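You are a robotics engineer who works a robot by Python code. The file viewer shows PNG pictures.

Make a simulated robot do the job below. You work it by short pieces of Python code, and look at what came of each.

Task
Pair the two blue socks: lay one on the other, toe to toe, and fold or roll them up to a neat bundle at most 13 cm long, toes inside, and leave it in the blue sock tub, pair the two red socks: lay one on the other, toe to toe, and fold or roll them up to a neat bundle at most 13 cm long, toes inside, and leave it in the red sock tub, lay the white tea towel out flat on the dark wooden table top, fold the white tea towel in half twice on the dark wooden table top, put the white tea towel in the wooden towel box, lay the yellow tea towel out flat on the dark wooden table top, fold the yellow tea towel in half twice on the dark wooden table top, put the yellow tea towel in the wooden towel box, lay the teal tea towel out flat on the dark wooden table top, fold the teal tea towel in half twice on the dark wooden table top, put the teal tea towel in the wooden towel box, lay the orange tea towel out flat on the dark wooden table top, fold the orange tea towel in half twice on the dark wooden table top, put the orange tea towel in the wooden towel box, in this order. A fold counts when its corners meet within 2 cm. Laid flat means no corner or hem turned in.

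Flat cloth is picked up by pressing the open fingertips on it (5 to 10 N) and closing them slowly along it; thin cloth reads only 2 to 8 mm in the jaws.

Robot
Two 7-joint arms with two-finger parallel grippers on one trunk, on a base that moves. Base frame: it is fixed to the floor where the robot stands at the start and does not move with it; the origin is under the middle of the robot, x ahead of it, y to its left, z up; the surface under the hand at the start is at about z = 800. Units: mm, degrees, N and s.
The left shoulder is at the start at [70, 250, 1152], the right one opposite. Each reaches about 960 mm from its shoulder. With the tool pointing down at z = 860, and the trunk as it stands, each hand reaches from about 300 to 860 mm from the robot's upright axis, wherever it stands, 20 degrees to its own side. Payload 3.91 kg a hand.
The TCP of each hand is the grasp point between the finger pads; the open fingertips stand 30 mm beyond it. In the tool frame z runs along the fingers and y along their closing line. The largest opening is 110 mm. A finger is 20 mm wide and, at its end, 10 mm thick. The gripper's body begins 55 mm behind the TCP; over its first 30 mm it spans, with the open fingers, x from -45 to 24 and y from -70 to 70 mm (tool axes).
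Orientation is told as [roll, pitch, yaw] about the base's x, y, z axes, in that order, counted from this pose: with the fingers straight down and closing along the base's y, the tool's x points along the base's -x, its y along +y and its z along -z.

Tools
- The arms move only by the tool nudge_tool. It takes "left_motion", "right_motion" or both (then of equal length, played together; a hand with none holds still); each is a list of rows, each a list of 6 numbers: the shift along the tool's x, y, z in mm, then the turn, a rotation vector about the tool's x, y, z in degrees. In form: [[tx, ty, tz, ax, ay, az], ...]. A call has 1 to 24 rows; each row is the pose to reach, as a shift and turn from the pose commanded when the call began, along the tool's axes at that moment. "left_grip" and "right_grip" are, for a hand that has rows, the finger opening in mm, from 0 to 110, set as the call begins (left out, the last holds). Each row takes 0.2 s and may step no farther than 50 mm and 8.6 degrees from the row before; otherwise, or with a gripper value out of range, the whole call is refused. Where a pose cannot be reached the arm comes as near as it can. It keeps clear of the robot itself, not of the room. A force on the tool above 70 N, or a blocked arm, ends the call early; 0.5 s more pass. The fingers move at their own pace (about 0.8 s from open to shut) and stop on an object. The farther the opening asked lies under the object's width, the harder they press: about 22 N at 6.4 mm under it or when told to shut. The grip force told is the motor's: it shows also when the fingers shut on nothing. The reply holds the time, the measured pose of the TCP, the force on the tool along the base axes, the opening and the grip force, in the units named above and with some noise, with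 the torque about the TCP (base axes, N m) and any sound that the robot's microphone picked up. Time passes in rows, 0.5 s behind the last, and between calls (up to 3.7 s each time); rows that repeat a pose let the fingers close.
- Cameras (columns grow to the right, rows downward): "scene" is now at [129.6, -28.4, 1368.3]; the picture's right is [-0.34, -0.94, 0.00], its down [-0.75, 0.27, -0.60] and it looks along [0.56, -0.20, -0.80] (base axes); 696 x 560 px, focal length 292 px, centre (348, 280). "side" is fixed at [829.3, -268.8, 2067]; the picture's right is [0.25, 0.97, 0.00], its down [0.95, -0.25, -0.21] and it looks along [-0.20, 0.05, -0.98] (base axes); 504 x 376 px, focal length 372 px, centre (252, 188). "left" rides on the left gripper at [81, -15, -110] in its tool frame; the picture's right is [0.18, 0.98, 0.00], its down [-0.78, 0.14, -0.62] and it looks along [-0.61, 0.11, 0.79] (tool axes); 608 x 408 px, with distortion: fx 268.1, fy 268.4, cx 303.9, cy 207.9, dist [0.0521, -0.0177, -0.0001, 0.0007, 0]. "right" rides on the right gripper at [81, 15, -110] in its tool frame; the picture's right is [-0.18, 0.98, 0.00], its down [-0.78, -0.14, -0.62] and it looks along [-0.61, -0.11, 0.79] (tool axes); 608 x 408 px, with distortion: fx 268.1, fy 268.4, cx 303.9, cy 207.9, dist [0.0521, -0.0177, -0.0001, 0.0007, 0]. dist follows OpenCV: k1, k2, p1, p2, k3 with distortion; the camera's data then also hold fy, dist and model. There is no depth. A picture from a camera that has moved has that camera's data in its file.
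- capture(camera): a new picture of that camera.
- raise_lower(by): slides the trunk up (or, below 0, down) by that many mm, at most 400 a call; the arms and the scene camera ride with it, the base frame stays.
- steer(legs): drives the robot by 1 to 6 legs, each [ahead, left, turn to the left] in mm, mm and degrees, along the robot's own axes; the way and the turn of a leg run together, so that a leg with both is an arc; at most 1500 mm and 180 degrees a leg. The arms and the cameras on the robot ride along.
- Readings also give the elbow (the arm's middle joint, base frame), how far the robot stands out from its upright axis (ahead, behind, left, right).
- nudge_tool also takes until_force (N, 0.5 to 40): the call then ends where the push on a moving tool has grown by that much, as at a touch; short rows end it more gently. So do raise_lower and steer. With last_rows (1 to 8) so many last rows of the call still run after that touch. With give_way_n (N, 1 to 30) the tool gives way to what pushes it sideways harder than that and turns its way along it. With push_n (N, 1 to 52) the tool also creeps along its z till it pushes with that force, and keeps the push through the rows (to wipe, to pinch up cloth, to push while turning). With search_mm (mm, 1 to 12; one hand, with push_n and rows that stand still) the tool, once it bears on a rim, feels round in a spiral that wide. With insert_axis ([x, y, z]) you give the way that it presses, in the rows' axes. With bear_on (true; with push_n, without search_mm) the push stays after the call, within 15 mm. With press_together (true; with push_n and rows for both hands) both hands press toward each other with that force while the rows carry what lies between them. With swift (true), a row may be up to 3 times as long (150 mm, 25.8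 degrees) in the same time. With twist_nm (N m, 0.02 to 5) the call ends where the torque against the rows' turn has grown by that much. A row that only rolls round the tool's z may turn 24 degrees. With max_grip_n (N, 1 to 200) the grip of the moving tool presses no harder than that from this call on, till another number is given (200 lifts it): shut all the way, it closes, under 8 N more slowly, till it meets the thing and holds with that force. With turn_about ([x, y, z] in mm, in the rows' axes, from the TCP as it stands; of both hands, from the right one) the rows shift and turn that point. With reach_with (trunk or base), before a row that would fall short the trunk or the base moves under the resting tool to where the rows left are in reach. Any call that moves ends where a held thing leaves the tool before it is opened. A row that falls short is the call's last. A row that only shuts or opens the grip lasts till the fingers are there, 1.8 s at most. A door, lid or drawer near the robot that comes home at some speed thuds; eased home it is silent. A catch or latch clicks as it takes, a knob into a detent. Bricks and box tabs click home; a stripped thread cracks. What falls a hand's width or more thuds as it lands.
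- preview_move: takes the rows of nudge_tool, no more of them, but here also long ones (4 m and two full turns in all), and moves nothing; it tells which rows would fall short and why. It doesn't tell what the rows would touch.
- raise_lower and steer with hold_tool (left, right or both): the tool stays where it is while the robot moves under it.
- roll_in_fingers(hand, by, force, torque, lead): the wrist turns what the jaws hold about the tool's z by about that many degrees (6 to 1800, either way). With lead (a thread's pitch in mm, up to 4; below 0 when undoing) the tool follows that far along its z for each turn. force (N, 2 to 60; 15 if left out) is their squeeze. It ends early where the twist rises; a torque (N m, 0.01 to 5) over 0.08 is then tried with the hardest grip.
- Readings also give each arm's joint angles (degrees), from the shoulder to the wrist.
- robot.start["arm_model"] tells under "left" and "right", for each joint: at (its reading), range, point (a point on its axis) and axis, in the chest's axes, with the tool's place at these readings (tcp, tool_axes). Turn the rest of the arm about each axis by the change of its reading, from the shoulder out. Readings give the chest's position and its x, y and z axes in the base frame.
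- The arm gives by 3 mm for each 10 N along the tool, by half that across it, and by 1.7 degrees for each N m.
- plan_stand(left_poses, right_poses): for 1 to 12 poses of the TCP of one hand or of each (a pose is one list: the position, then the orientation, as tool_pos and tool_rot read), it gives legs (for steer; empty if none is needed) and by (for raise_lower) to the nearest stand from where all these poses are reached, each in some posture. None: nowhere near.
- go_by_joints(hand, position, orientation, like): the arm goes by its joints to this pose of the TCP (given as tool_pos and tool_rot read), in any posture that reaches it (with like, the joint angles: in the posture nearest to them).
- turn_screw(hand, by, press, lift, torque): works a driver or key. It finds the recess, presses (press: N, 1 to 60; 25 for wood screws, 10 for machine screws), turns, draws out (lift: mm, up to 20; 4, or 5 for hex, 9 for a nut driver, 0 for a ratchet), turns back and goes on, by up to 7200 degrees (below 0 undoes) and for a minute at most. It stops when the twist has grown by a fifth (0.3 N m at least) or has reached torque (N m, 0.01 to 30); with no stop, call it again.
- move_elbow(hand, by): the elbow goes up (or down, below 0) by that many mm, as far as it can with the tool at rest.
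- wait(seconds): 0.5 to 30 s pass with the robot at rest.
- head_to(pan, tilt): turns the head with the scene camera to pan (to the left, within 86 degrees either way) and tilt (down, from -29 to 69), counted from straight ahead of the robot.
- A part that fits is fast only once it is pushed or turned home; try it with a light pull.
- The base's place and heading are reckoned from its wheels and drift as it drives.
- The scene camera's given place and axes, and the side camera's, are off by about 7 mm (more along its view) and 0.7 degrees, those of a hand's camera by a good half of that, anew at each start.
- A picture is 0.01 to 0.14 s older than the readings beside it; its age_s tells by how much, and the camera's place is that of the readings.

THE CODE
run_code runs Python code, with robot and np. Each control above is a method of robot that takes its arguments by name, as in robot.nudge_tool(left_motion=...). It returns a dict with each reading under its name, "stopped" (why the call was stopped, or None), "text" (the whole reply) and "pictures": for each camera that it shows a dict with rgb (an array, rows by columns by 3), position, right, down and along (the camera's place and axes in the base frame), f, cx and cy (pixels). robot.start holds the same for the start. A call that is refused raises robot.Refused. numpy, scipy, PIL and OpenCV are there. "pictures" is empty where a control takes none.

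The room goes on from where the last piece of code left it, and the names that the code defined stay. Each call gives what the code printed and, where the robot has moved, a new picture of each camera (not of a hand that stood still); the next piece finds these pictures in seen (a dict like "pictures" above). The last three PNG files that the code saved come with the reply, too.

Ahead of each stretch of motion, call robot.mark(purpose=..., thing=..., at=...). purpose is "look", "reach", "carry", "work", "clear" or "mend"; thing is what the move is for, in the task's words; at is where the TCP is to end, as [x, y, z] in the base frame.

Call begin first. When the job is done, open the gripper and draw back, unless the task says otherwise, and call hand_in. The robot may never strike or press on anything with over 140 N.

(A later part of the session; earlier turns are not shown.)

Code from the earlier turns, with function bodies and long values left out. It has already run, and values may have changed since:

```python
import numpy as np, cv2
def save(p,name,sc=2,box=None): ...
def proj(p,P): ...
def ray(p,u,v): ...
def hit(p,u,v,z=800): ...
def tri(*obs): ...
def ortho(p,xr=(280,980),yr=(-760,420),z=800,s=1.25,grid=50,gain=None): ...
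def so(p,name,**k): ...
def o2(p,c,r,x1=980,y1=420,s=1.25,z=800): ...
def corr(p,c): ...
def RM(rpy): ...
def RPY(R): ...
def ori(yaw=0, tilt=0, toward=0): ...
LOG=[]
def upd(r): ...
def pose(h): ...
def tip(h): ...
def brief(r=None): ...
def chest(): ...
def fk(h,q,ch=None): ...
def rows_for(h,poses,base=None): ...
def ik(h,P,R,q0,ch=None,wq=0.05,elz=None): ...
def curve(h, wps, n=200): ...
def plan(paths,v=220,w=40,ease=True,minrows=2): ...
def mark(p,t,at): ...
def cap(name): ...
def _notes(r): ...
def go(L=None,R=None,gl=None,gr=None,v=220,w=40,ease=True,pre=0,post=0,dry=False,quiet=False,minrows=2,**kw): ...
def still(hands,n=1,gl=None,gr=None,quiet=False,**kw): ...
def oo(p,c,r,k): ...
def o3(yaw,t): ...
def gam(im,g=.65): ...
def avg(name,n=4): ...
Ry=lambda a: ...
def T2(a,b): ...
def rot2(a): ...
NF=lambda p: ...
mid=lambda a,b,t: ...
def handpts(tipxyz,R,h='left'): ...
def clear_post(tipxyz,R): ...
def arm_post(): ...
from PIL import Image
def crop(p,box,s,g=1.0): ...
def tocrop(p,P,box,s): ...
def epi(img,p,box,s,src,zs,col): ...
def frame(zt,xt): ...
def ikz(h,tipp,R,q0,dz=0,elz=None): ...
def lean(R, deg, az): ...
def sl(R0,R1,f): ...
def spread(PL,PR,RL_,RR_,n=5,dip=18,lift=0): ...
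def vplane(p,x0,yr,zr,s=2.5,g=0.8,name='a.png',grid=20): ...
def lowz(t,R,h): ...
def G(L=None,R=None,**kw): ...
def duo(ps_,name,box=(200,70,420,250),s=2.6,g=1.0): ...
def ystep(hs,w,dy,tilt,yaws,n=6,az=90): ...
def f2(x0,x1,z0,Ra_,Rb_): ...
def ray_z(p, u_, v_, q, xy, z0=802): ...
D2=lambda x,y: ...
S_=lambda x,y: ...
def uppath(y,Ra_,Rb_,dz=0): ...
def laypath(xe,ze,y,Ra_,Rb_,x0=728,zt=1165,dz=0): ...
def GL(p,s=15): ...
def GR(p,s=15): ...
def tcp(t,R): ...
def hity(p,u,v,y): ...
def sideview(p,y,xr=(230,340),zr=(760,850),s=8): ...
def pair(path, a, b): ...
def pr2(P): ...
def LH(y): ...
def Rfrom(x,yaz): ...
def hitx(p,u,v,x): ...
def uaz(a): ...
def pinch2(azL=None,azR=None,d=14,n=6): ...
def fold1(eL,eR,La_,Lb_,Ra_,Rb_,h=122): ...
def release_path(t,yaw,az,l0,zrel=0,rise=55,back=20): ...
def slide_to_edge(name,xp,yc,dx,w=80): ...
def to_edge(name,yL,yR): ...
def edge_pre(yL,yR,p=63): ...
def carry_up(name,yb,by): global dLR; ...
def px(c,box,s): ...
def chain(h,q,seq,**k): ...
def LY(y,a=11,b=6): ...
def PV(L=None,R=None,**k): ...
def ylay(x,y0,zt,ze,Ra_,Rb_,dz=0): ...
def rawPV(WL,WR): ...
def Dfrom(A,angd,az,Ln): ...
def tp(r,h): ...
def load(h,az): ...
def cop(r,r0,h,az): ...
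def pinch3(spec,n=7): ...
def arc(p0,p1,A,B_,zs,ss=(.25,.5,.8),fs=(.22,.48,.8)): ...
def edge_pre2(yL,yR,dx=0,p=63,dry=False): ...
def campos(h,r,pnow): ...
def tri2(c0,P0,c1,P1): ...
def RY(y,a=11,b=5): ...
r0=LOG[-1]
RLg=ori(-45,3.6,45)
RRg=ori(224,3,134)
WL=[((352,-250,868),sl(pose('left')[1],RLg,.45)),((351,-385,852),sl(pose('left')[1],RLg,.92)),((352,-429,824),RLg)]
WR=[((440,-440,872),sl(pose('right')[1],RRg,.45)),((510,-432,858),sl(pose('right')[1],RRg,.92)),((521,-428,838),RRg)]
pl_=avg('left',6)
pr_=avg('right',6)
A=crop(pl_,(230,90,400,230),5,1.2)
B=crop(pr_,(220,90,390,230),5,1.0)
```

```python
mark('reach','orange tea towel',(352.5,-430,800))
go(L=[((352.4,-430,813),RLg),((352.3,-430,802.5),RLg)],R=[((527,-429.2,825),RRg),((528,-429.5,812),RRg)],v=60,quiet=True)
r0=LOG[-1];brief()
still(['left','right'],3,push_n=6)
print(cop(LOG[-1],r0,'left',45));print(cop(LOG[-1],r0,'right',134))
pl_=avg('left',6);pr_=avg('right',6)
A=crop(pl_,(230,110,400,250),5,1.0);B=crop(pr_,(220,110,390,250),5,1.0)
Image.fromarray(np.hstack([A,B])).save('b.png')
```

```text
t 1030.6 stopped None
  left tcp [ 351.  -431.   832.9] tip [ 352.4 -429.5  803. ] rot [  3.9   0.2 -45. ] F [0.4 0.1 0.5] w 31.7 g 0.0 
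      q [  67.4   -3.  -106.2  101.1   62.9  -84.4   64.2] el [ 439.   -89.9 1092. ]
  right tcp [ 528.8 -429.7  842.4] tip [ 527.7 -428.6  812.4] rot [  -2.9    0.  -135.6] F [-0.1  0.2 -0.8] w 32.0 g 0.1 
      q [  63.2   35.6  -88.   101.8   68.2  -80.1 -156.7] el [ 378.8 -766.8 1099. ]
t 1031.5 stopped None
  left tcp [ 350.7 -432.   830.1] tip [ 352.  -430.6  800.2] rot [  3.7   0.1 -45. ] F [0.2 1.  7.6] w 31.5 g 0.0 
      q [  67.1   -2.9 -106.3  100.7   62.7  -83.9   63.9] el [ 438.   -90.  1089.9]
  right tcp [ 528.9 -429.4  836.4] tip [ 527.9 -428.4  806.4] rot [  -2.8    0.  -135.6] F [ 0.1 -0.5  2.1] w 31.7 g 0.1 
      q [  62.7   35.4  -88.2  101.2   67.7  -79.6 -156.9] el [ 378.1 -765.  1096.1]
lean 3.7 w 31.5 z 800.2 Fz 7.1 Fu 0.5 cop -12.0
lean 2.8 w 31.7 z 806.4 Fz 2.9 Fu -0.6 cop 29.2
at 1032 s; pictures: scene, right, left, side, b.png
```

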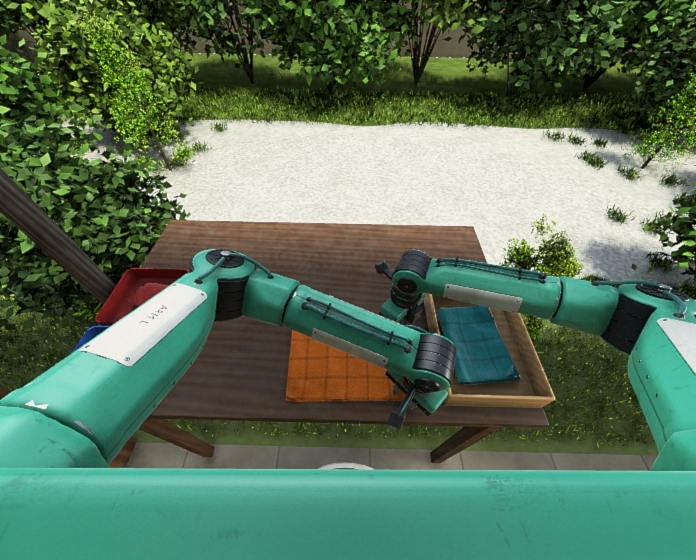

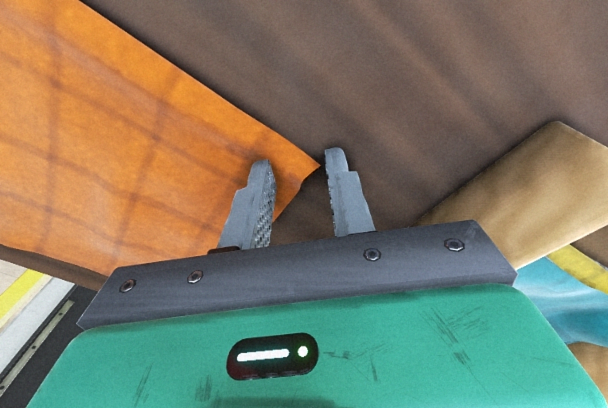

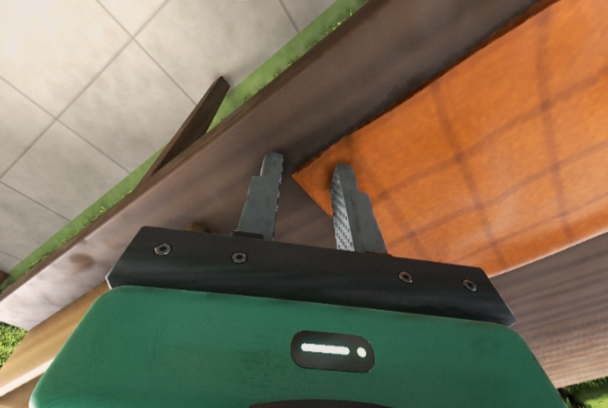

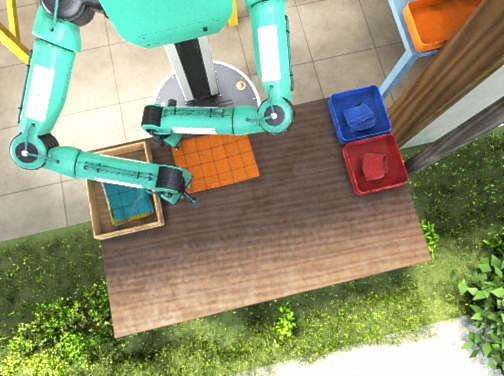

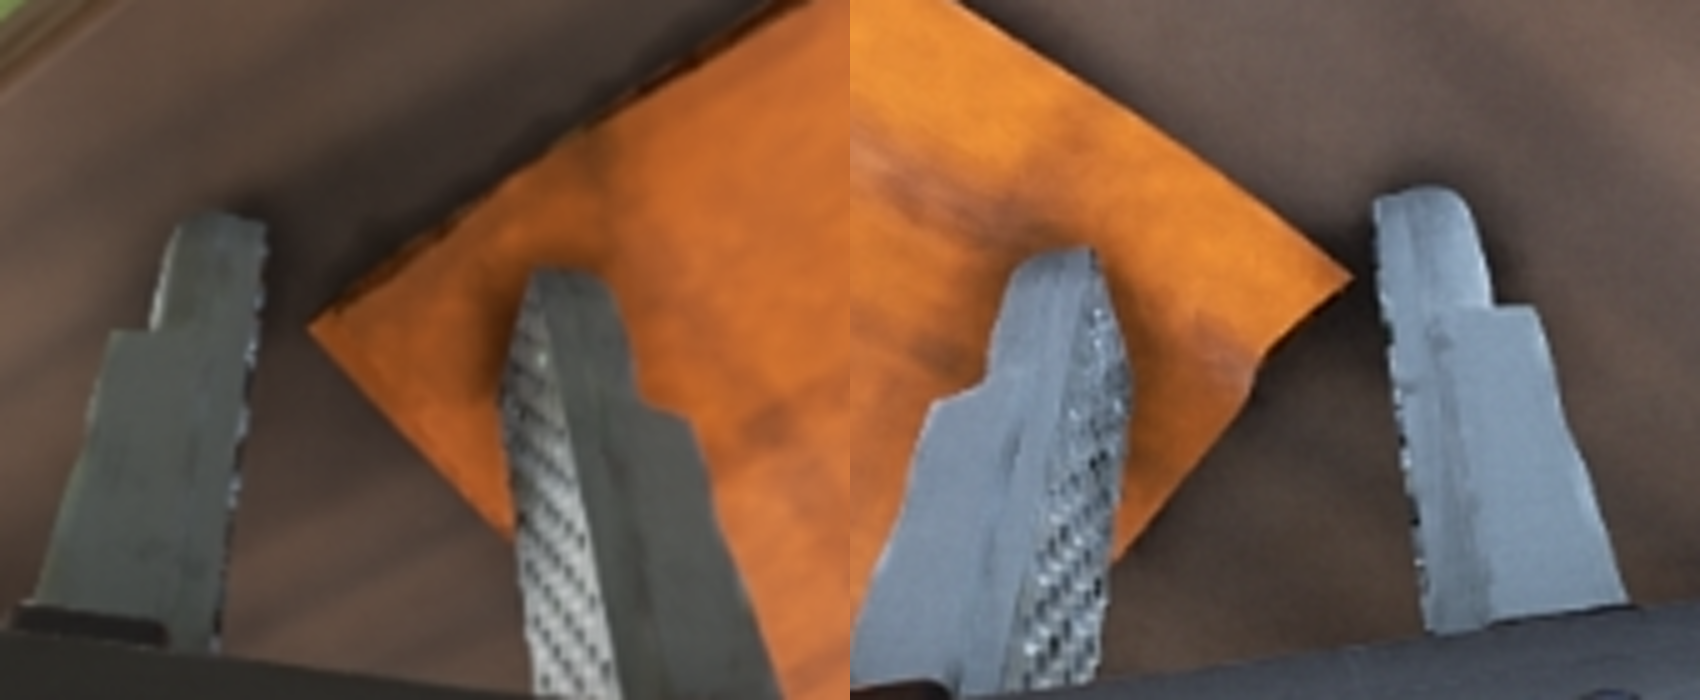

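```python
mark('work','orange tea towel',(360,-421,800))
still(['right'],2,push_n=6,quiet=True)
print(cop(LOG[-1],r0,'left',45));print(cop(LOG[-1],r0,'right',134))
pinch3({'left':(45,[0]*6,[5,8.5,11.5,13,13,13]),'right':(134,[0]*6,[5,8.5,11.5,13,13,13])},n=6)
pl_=avg('left',6);pr_=avg('right',6)
A=crop(pl_,(230,110,400,250),5,1.0);B=crop(pr_,(220,110,390,250),5,1.0)
Image.fromarray(np.hstack([A,B])).save('b.png')
```

```text
lean 3.6 w 31.5 z 800.1 Fz 7.1 Fu 0.4 cop -12.3
lean 3.0 w 32.0 z 806.1 Fz 6.1 Fu -0.1 cop 18.2
t 1033.5 stopped None
  left tcp [ 359.6 -423.2  830.6] tip [ 360.9 -421.9  800.7] rot [  3.5   0.1 -45.1] F [-1.  -1.6  5.1] w 2.3 g 22.4 
      q [  67.5   -1.3 -106.   101.2   62.9  -83.5   62.7] el [ 440.   -78.2 1092.1]
  right tcp [ 521.7 -421.1  836.7] tip [ 520.8 -420.   806.7] rot [  -2.8    0.2 -136.1] F [ 2.1 -1.7  5.6] w 2.1 g 21.5 
      q [  62.4   34.7  -88.3  102.2   67.1  -79.9 -154.9] el [ 378.9 -762.  1093. ]
at 1034 s; pictures: scene, right, left, side, b.png
```

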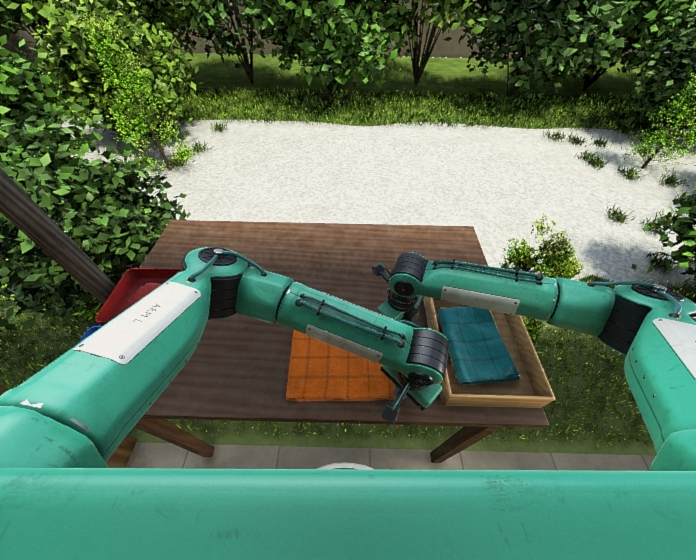

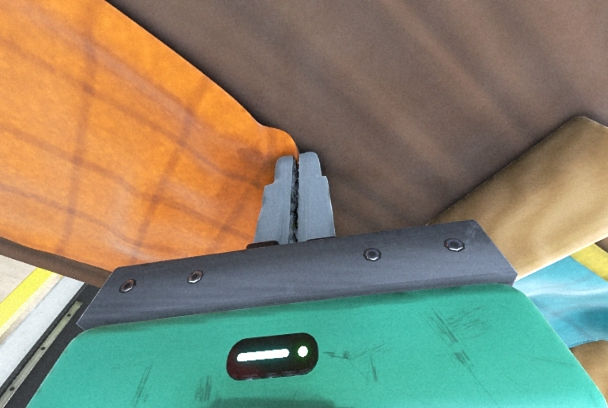

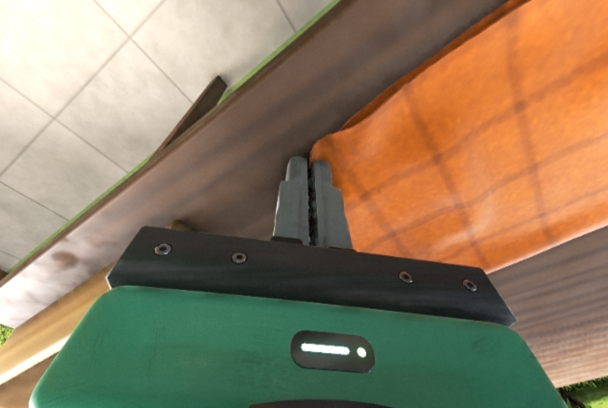

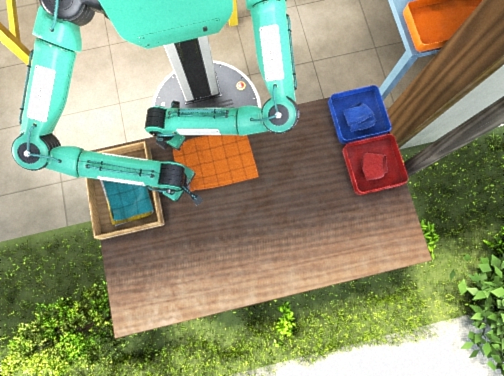

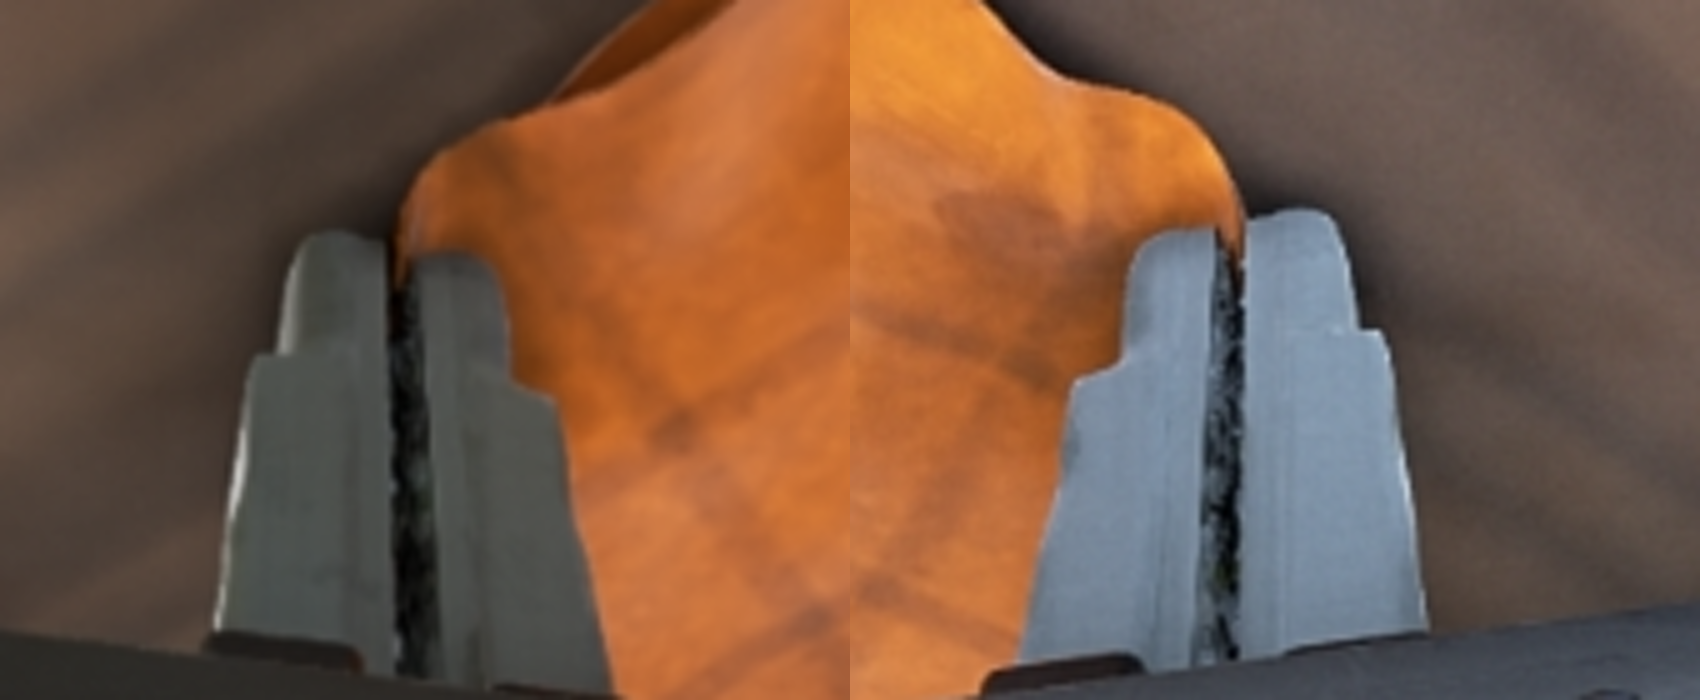

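```python
tl,tr=tip('left'),tip('right')
RLe=ori(42,31,-48);RRe=ori(140,27,-125)
eL=np.array([355.,-184,822]);eR=np.array([520.,-180,829])
WL=arc(tl,eL,pose('left')[1],RLe,(872,886,862));WR=arc(tr,eR,pose('right')[1],RRe,(878,892,868))
print(PV(L=WL,R=WR,v=120,w=36))
mark('work','orange tea towel',(355,-179,817))
G(L=WL,R=WR,v=120,w=36,max_grip_n=200)
pl_=avg('left',6);pr_=avg('right',6);ps_=avg('scene',6)
save(pl_,'a.png',2);save(pr_,'b.png',2)
so(ps_,'c.png',xr=(290,600),yr=(-400,-90),z=805,s=3,grid=50)
```

```text
every row is in reach
t 1037.9 stopped None
  left tcp [ 344.9 -171.2  845.5] tip [ 355.3 -182.6  819.8] rot [-31.   -0.1  42.1] F [0.1 0.2 0.6] w 2.3 g 22.3 
      q [ 40.2  54.7 -90.  137.5  19.2 -60.8 133.5] el [ 231.2  263.9 1061. ]
  right tcp [ 525.  -168.   853.2] tip [ 517.2 -179.2  826.5] rot [ 27.   2. 141.] F [-0.6 -0.2 -1.2] w 2.1 g 21.8 
      q [  69.1  -14.4  -96.3   52.7   81.2 -103.3  -70.1] el [ 432.  -430.8 1112. ]
at 1038 s; pictures: scene, right, left, side, a.png, b.png, c.png
```

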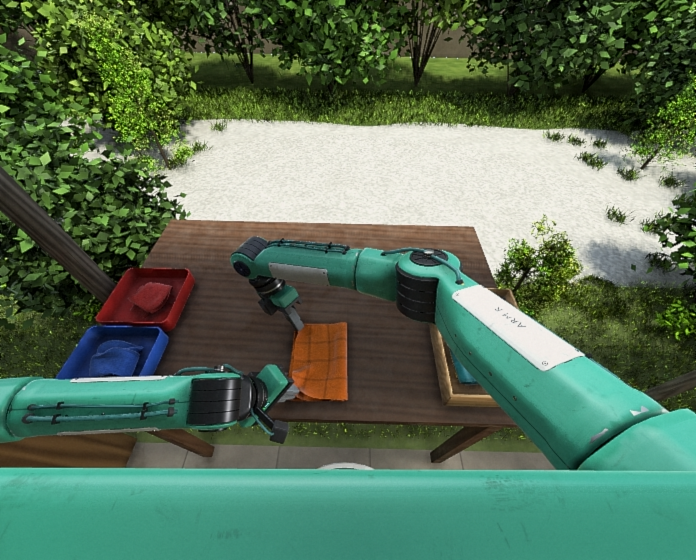

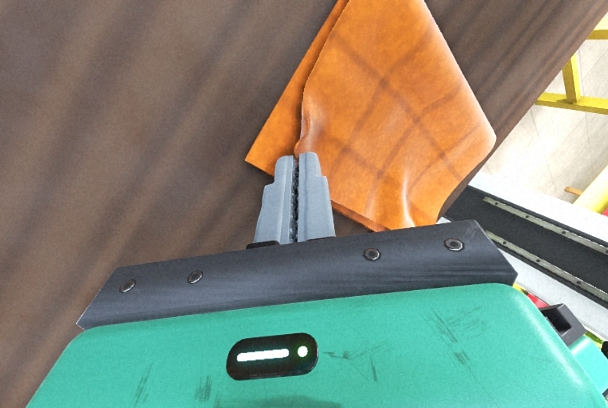

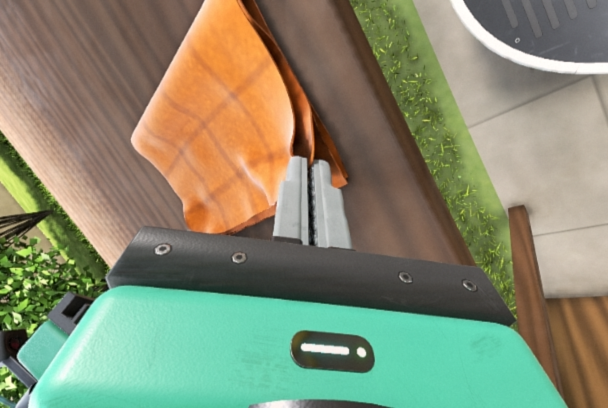

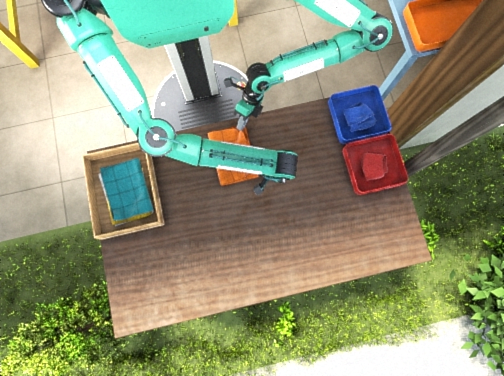

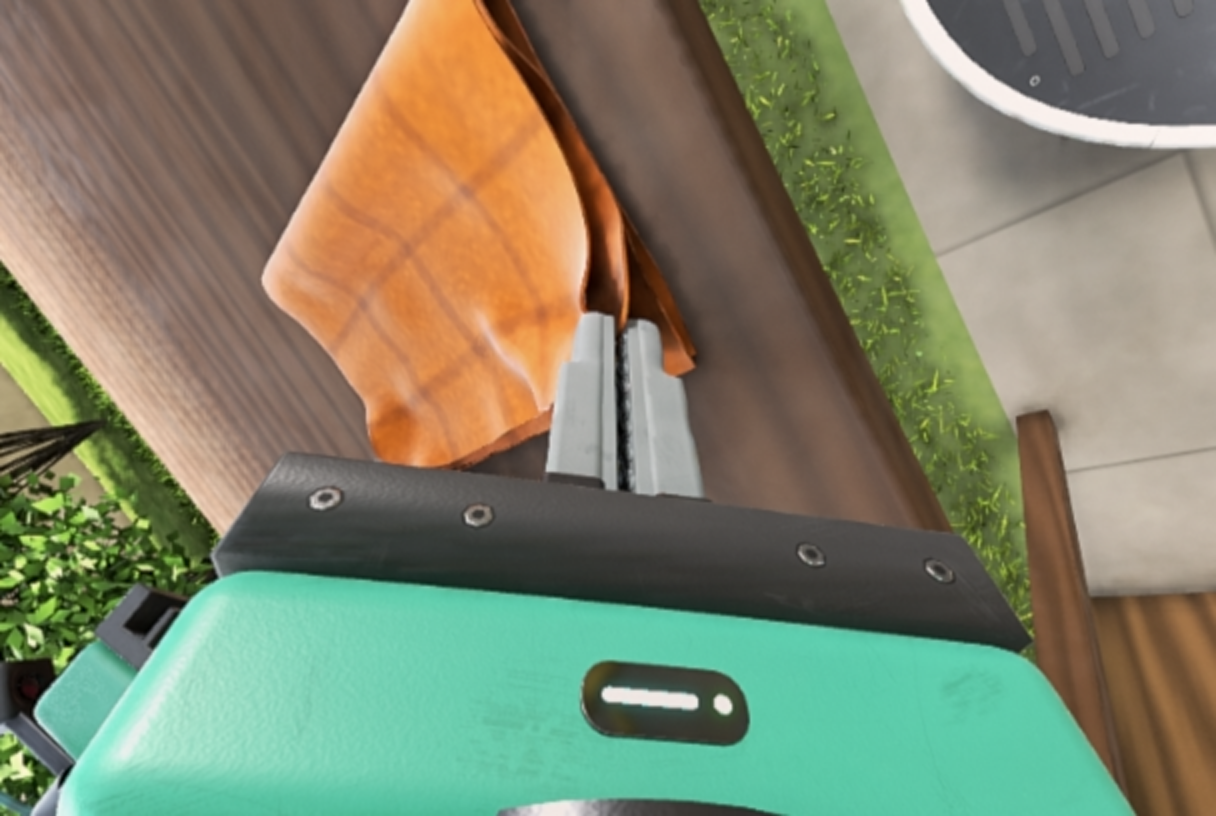

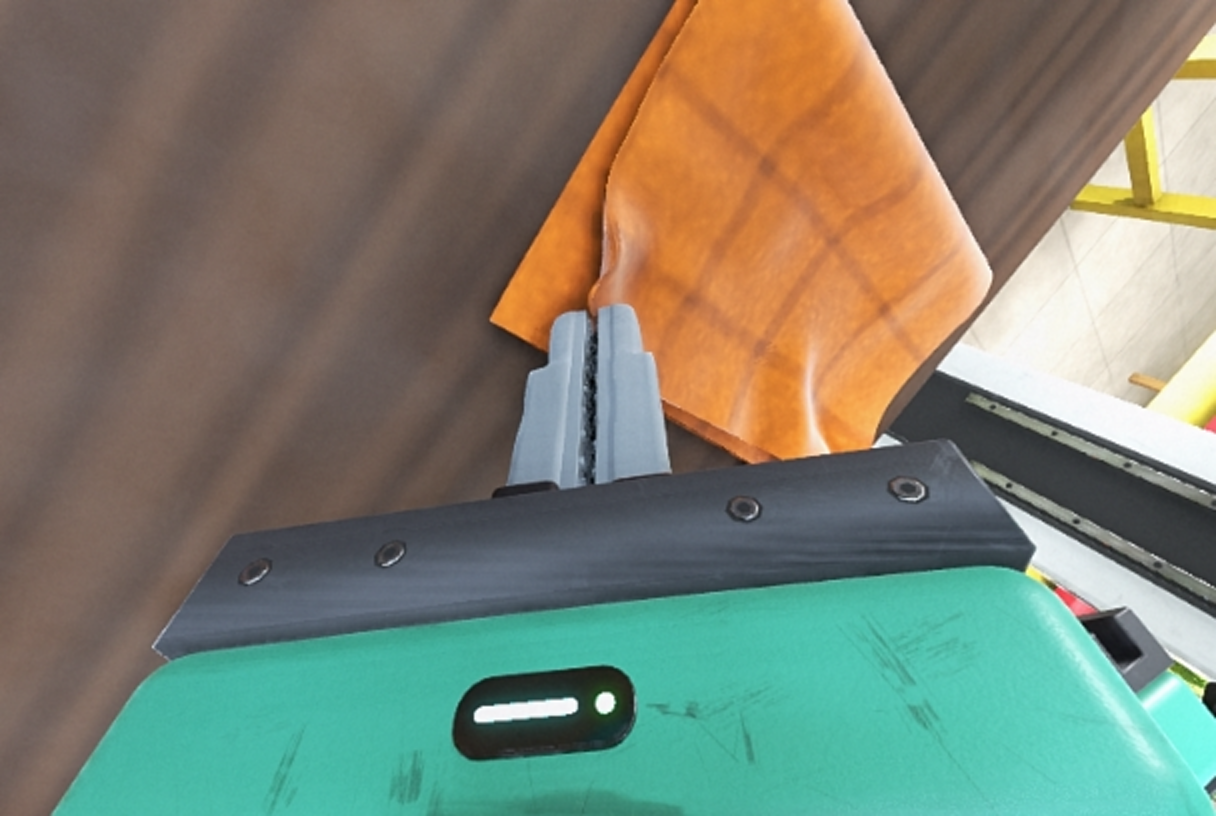

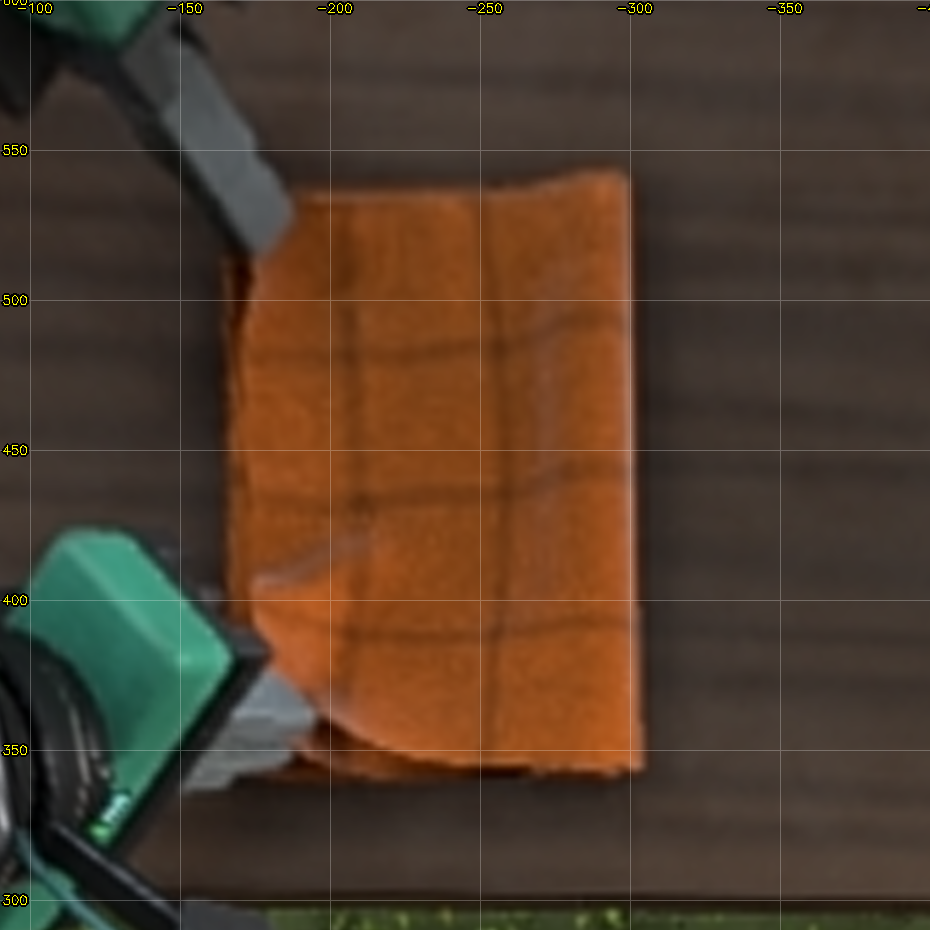

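```python
pl_=avg('left',10);pr_=avg('right',6);ps_=avg('scene',10);pd_=avg('side',10)
Image.fromarray(crop(pl_,(230,70,370,230),8,1.0)).save('a.png')
A=crop(ps_,(275,360,335,410),16,0.8);B=crop(pd_,(215,112,265,154),19,0.8)
h_=min(A.shape[0],B.shape[0]);Image.fromarray(np.hstack([A[:h_],B[:h_]])).save('b.png')
Image.fromarray(crop(pr_,(340,130,480,250),9,1.0)).save('c.png')
```

```text
at 1038 s; pictures: a.png, b.png, c.png
```

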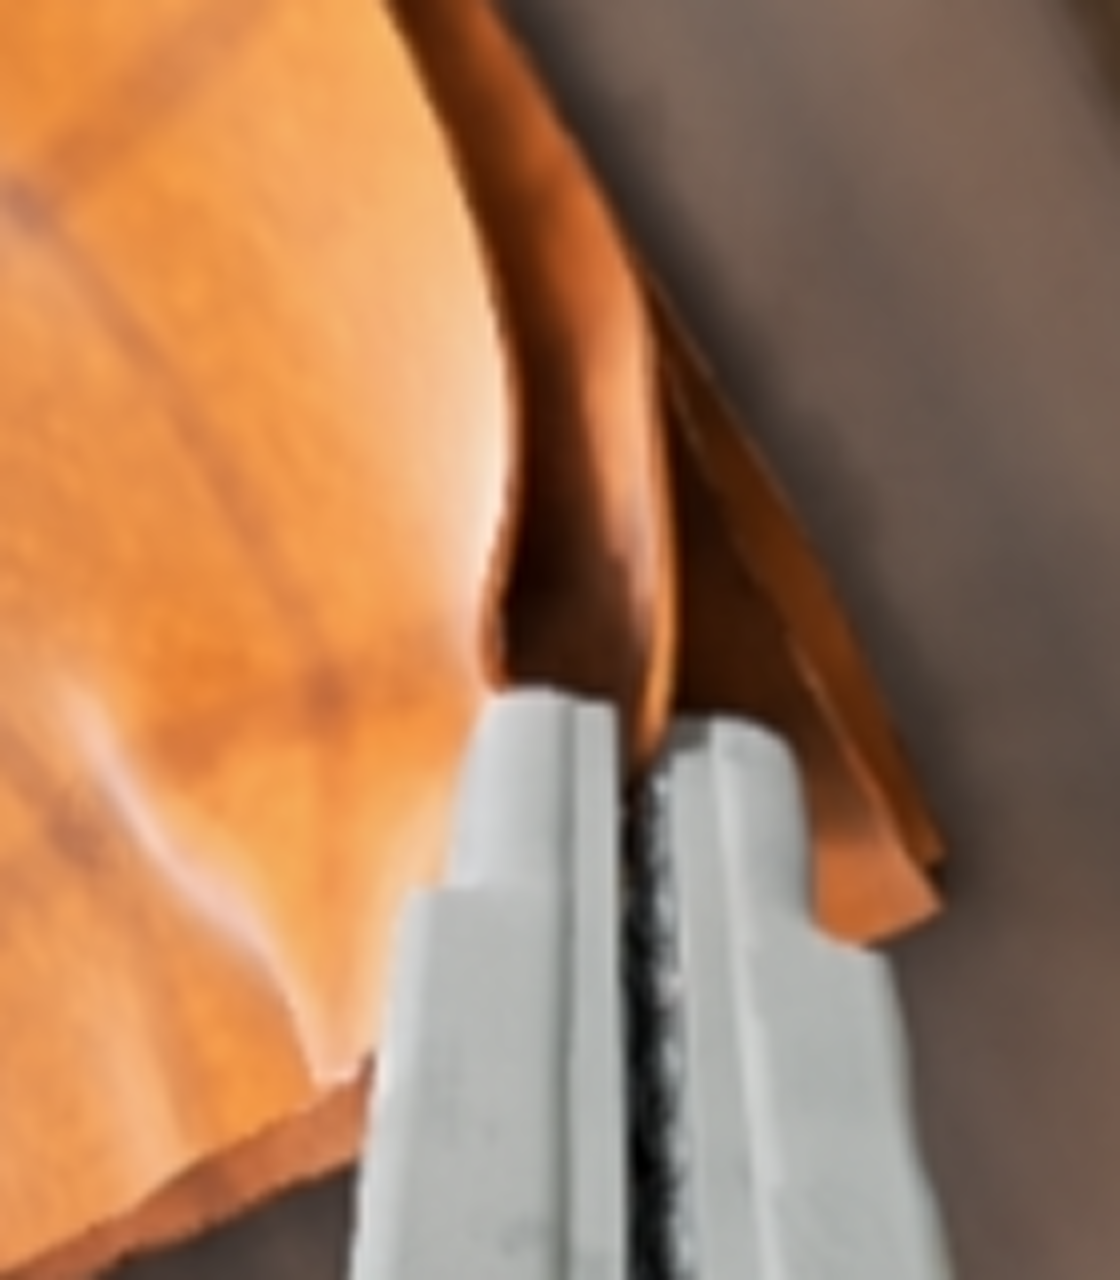

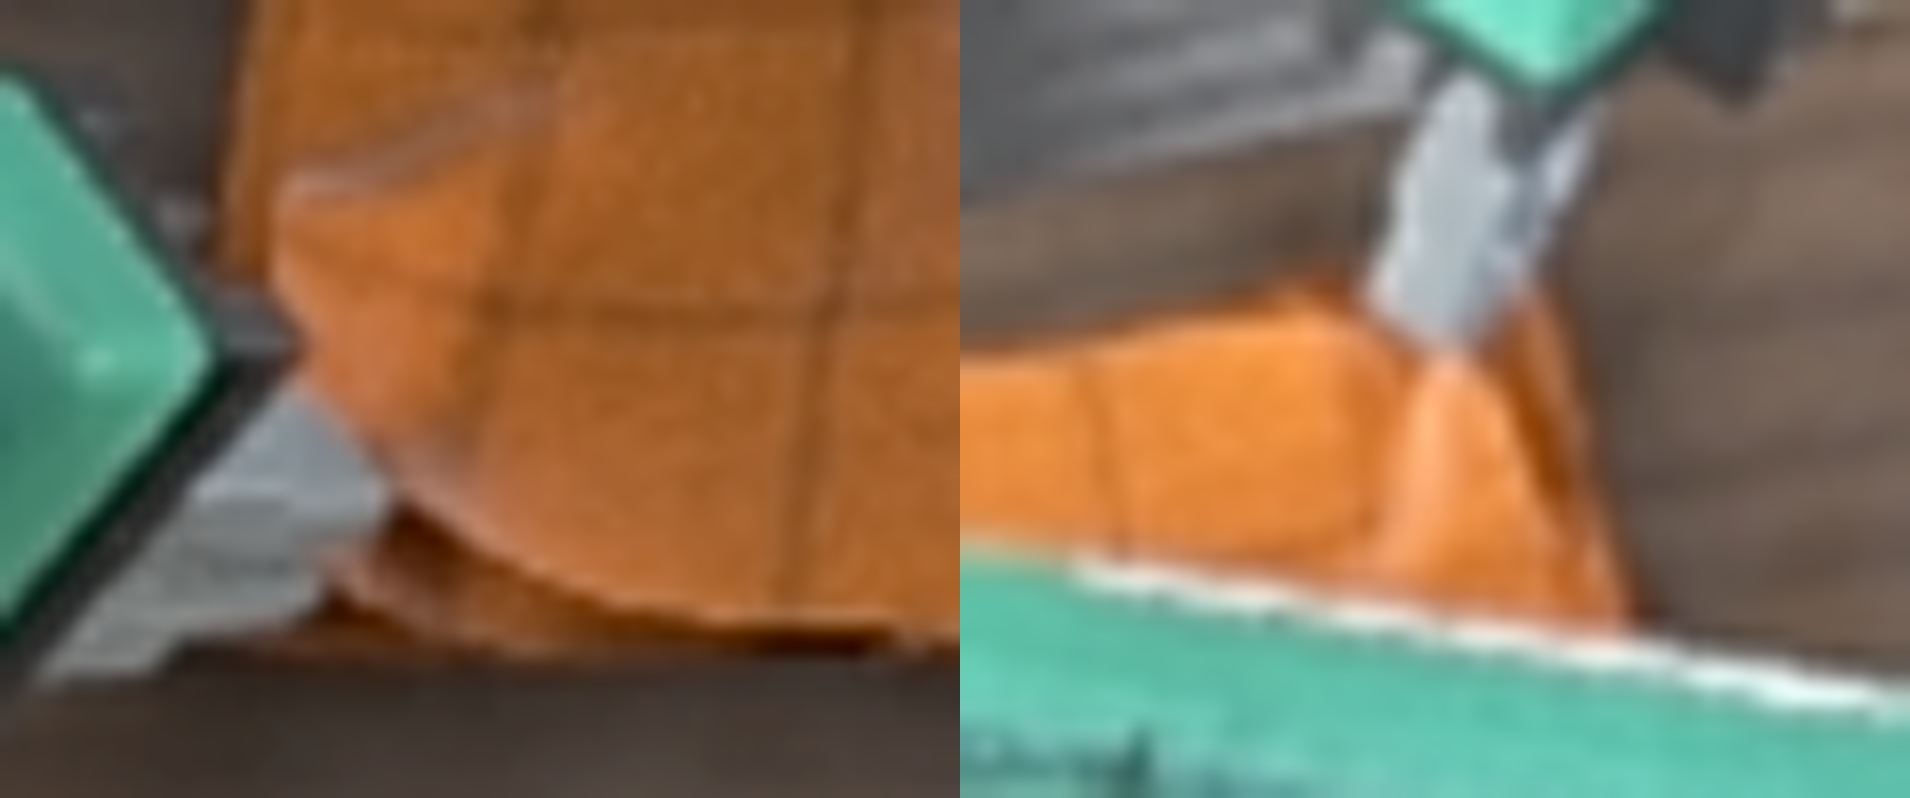

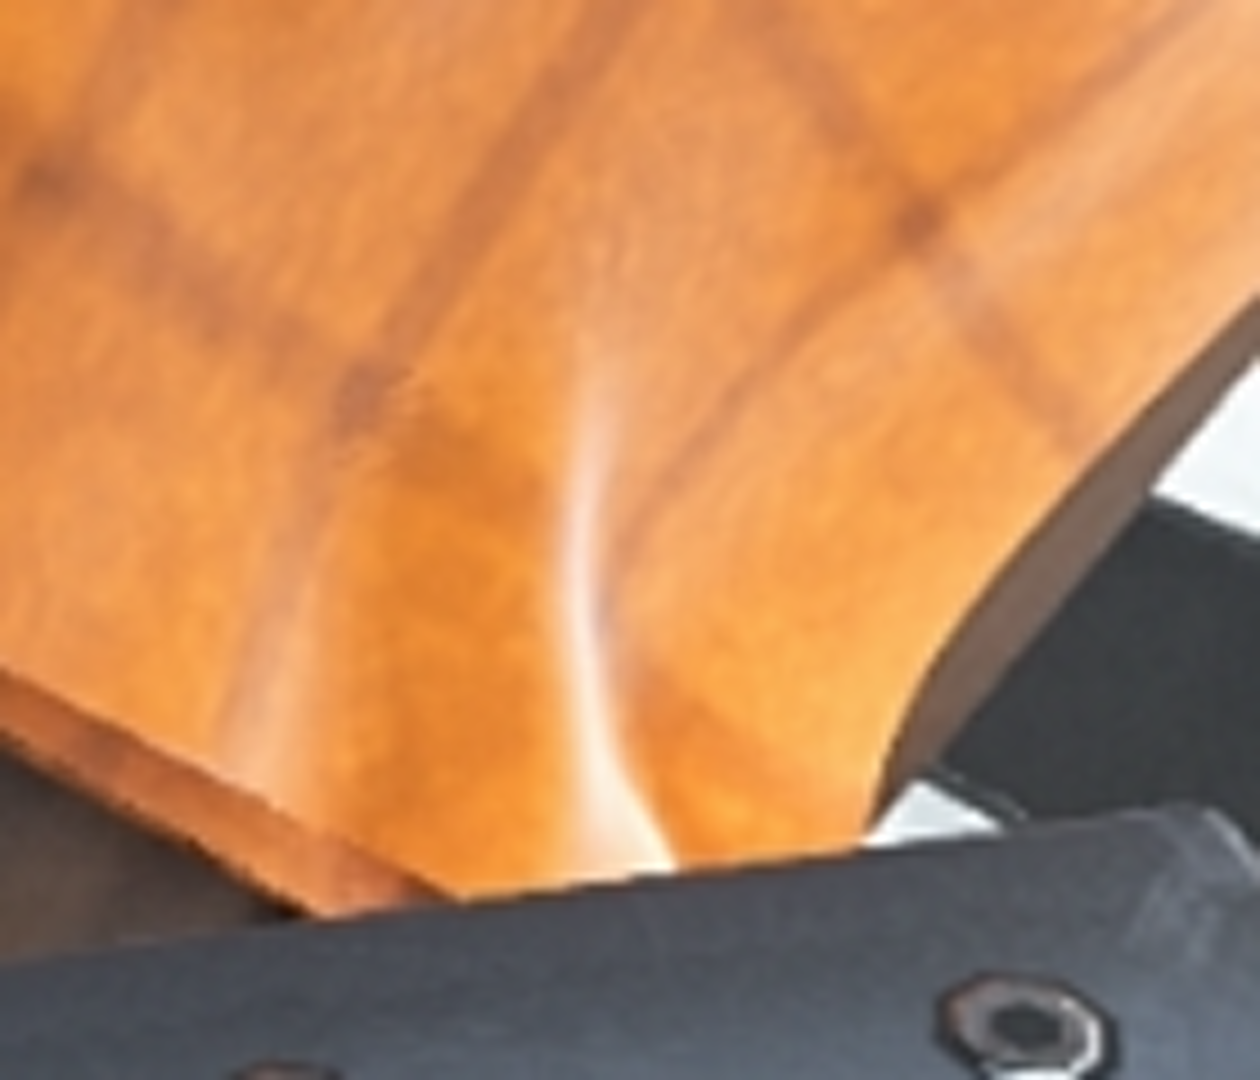

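```python
for n_,a_,b_ in (('left hem peak',(270,205),(292.2,372.5)),('near hem apex',(290,150),(299.4,390.6)),('stripe cross',(270.6,156.9),(305.6,379.9)),('2nd layer hem',(313,150),(296,396))):
    print(n_,tri((pl_,*a_),(ps_,*b_)))
print('tip',tip('left'),proj(ps_,tip('left')),proj(pl_,tip('left')))
print('lower corners L',hit(pl_,230+945/8,70+855/8,799),hit(pl_,230+940/8,70+905/8,808))
print('far-left lower R',hit(pr_,244.5,160.3,806),hit(pr_,244.5,160.3,810),tip('right'))
A=ortho(pr_,xr=(470,560),yr=(-240,-140),z=808,s=9,grid=10);B=ortho(pr_,xr=(470,560),yr=(-240,-140),z=822,s=9,grid=10)
Image.fromarray(np.hstack([A,B])).save('a.png')
Image.fromarray(crop(pr_,(235,70,355,200),9,1.0)).save('c.png')
```

```text
left hem peak (array([ 396.4, -177.5,  821.8]), [0.37855245715386304, 0.3785524571537871])
near hem apex (array([ 354.9, -200.5,  822.6]), [1.581619818017613, 1.5816198180175336])
stripe cross (array([ 386.6, -206.9,  804.5]), [0.8547470286221907, 0.8547470286222502])
2nd layer hem (array([ 345.7, -193.3,  814.9]), [1.6228961570045746, 1.6228961570045743])
tip [ 355.3 -182.6  819.8] [292.  391.1] [307.2 176.7]
lower corners L [ 342.3 -167.8  799. ] [ 339.6 -166.   808. ]
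far-left lower R [ 537.5 -163.5  806. ] [ 539.2 -164.1  810. ] [ 517.2 -179.2  826.5]
at 1038 s; pictures: a.png, c.png
```

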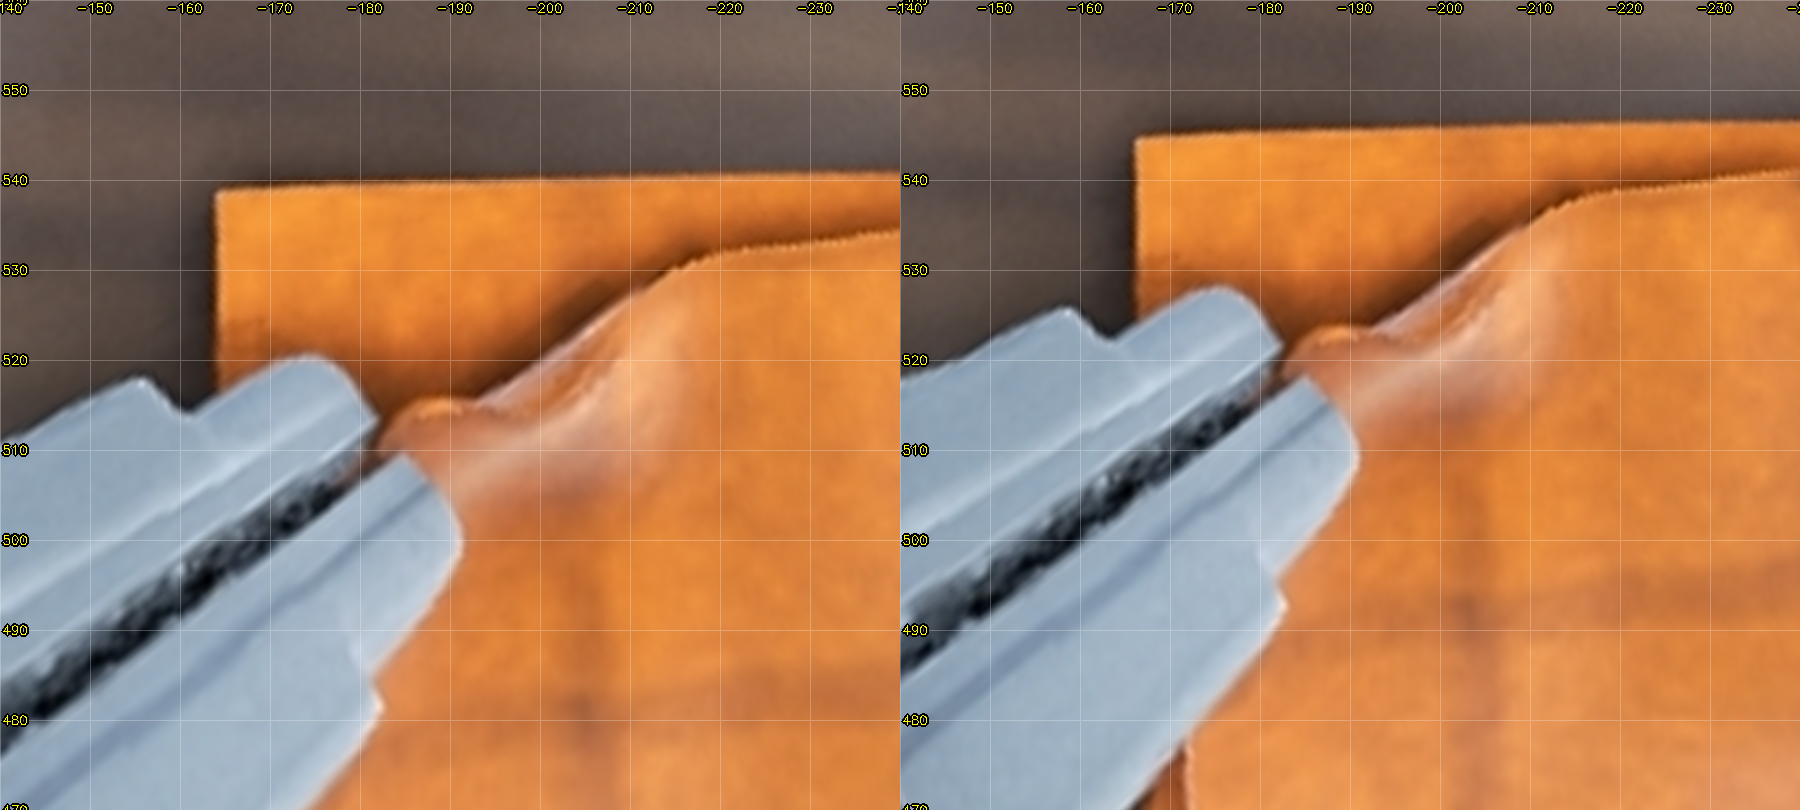

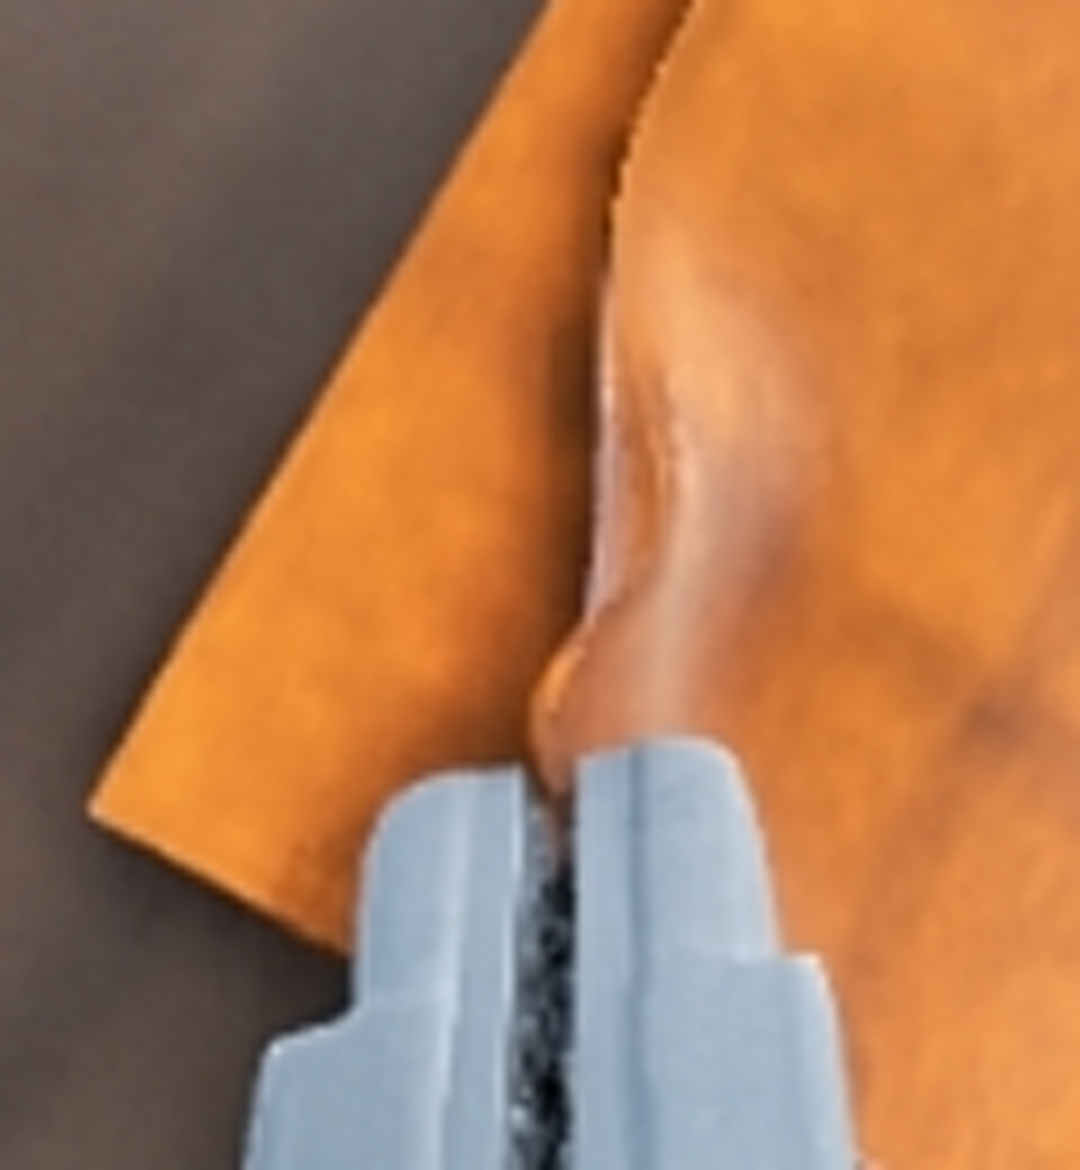

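```python
mark('work','orange tea towel',(352,-178.5,817))
G(L=[((352,-178.5,818),RLe)],R=[((524,-175,825),RRe)],v=30)
pl_=avg('left',8);pr_=avg('right',6);ps_=avg('scene',8)
Image.fromarray(crop(pl_,(230,70,370,230),7,1.0)).save('a.png')
Image.fromarray(crop(pr_,(235,60,415,240),6,1.0)).save('b.png')
so(ps_,'c.png',xr=(290,600),yr=(-400,-90),z=805,s=3,grid=50)
```

```text
t 1039.0 stopped None
  left tcp [ 342.2 -167.2  843.6] tip [ 352.7 -178.6  817.9] rot [-31.1  -0.2  42.1] F [2.3 0.3 0.6] w 2.3 g 21.7 
      q [ 39.6  55.5 -90.1 137.7  18.5 -60.1 133.5] el [ 225.9  267.  1062.1]
  right tcp [ 531.5 -164.1  852. ] tip [ 523.7 -175.2  825.3] rot [ 26.9   2.2 140.5] F [-2.4 -0.2 -1.2] w 2.1 g 22.5 
      q [  69.1  -15.6  -96.3   50.    81.  -103.   -71.1] el [ 429.9 -423.1 1112.9]
at 1039 s; pictures: scene, right, left, side, a.png, b.png, c.png
```

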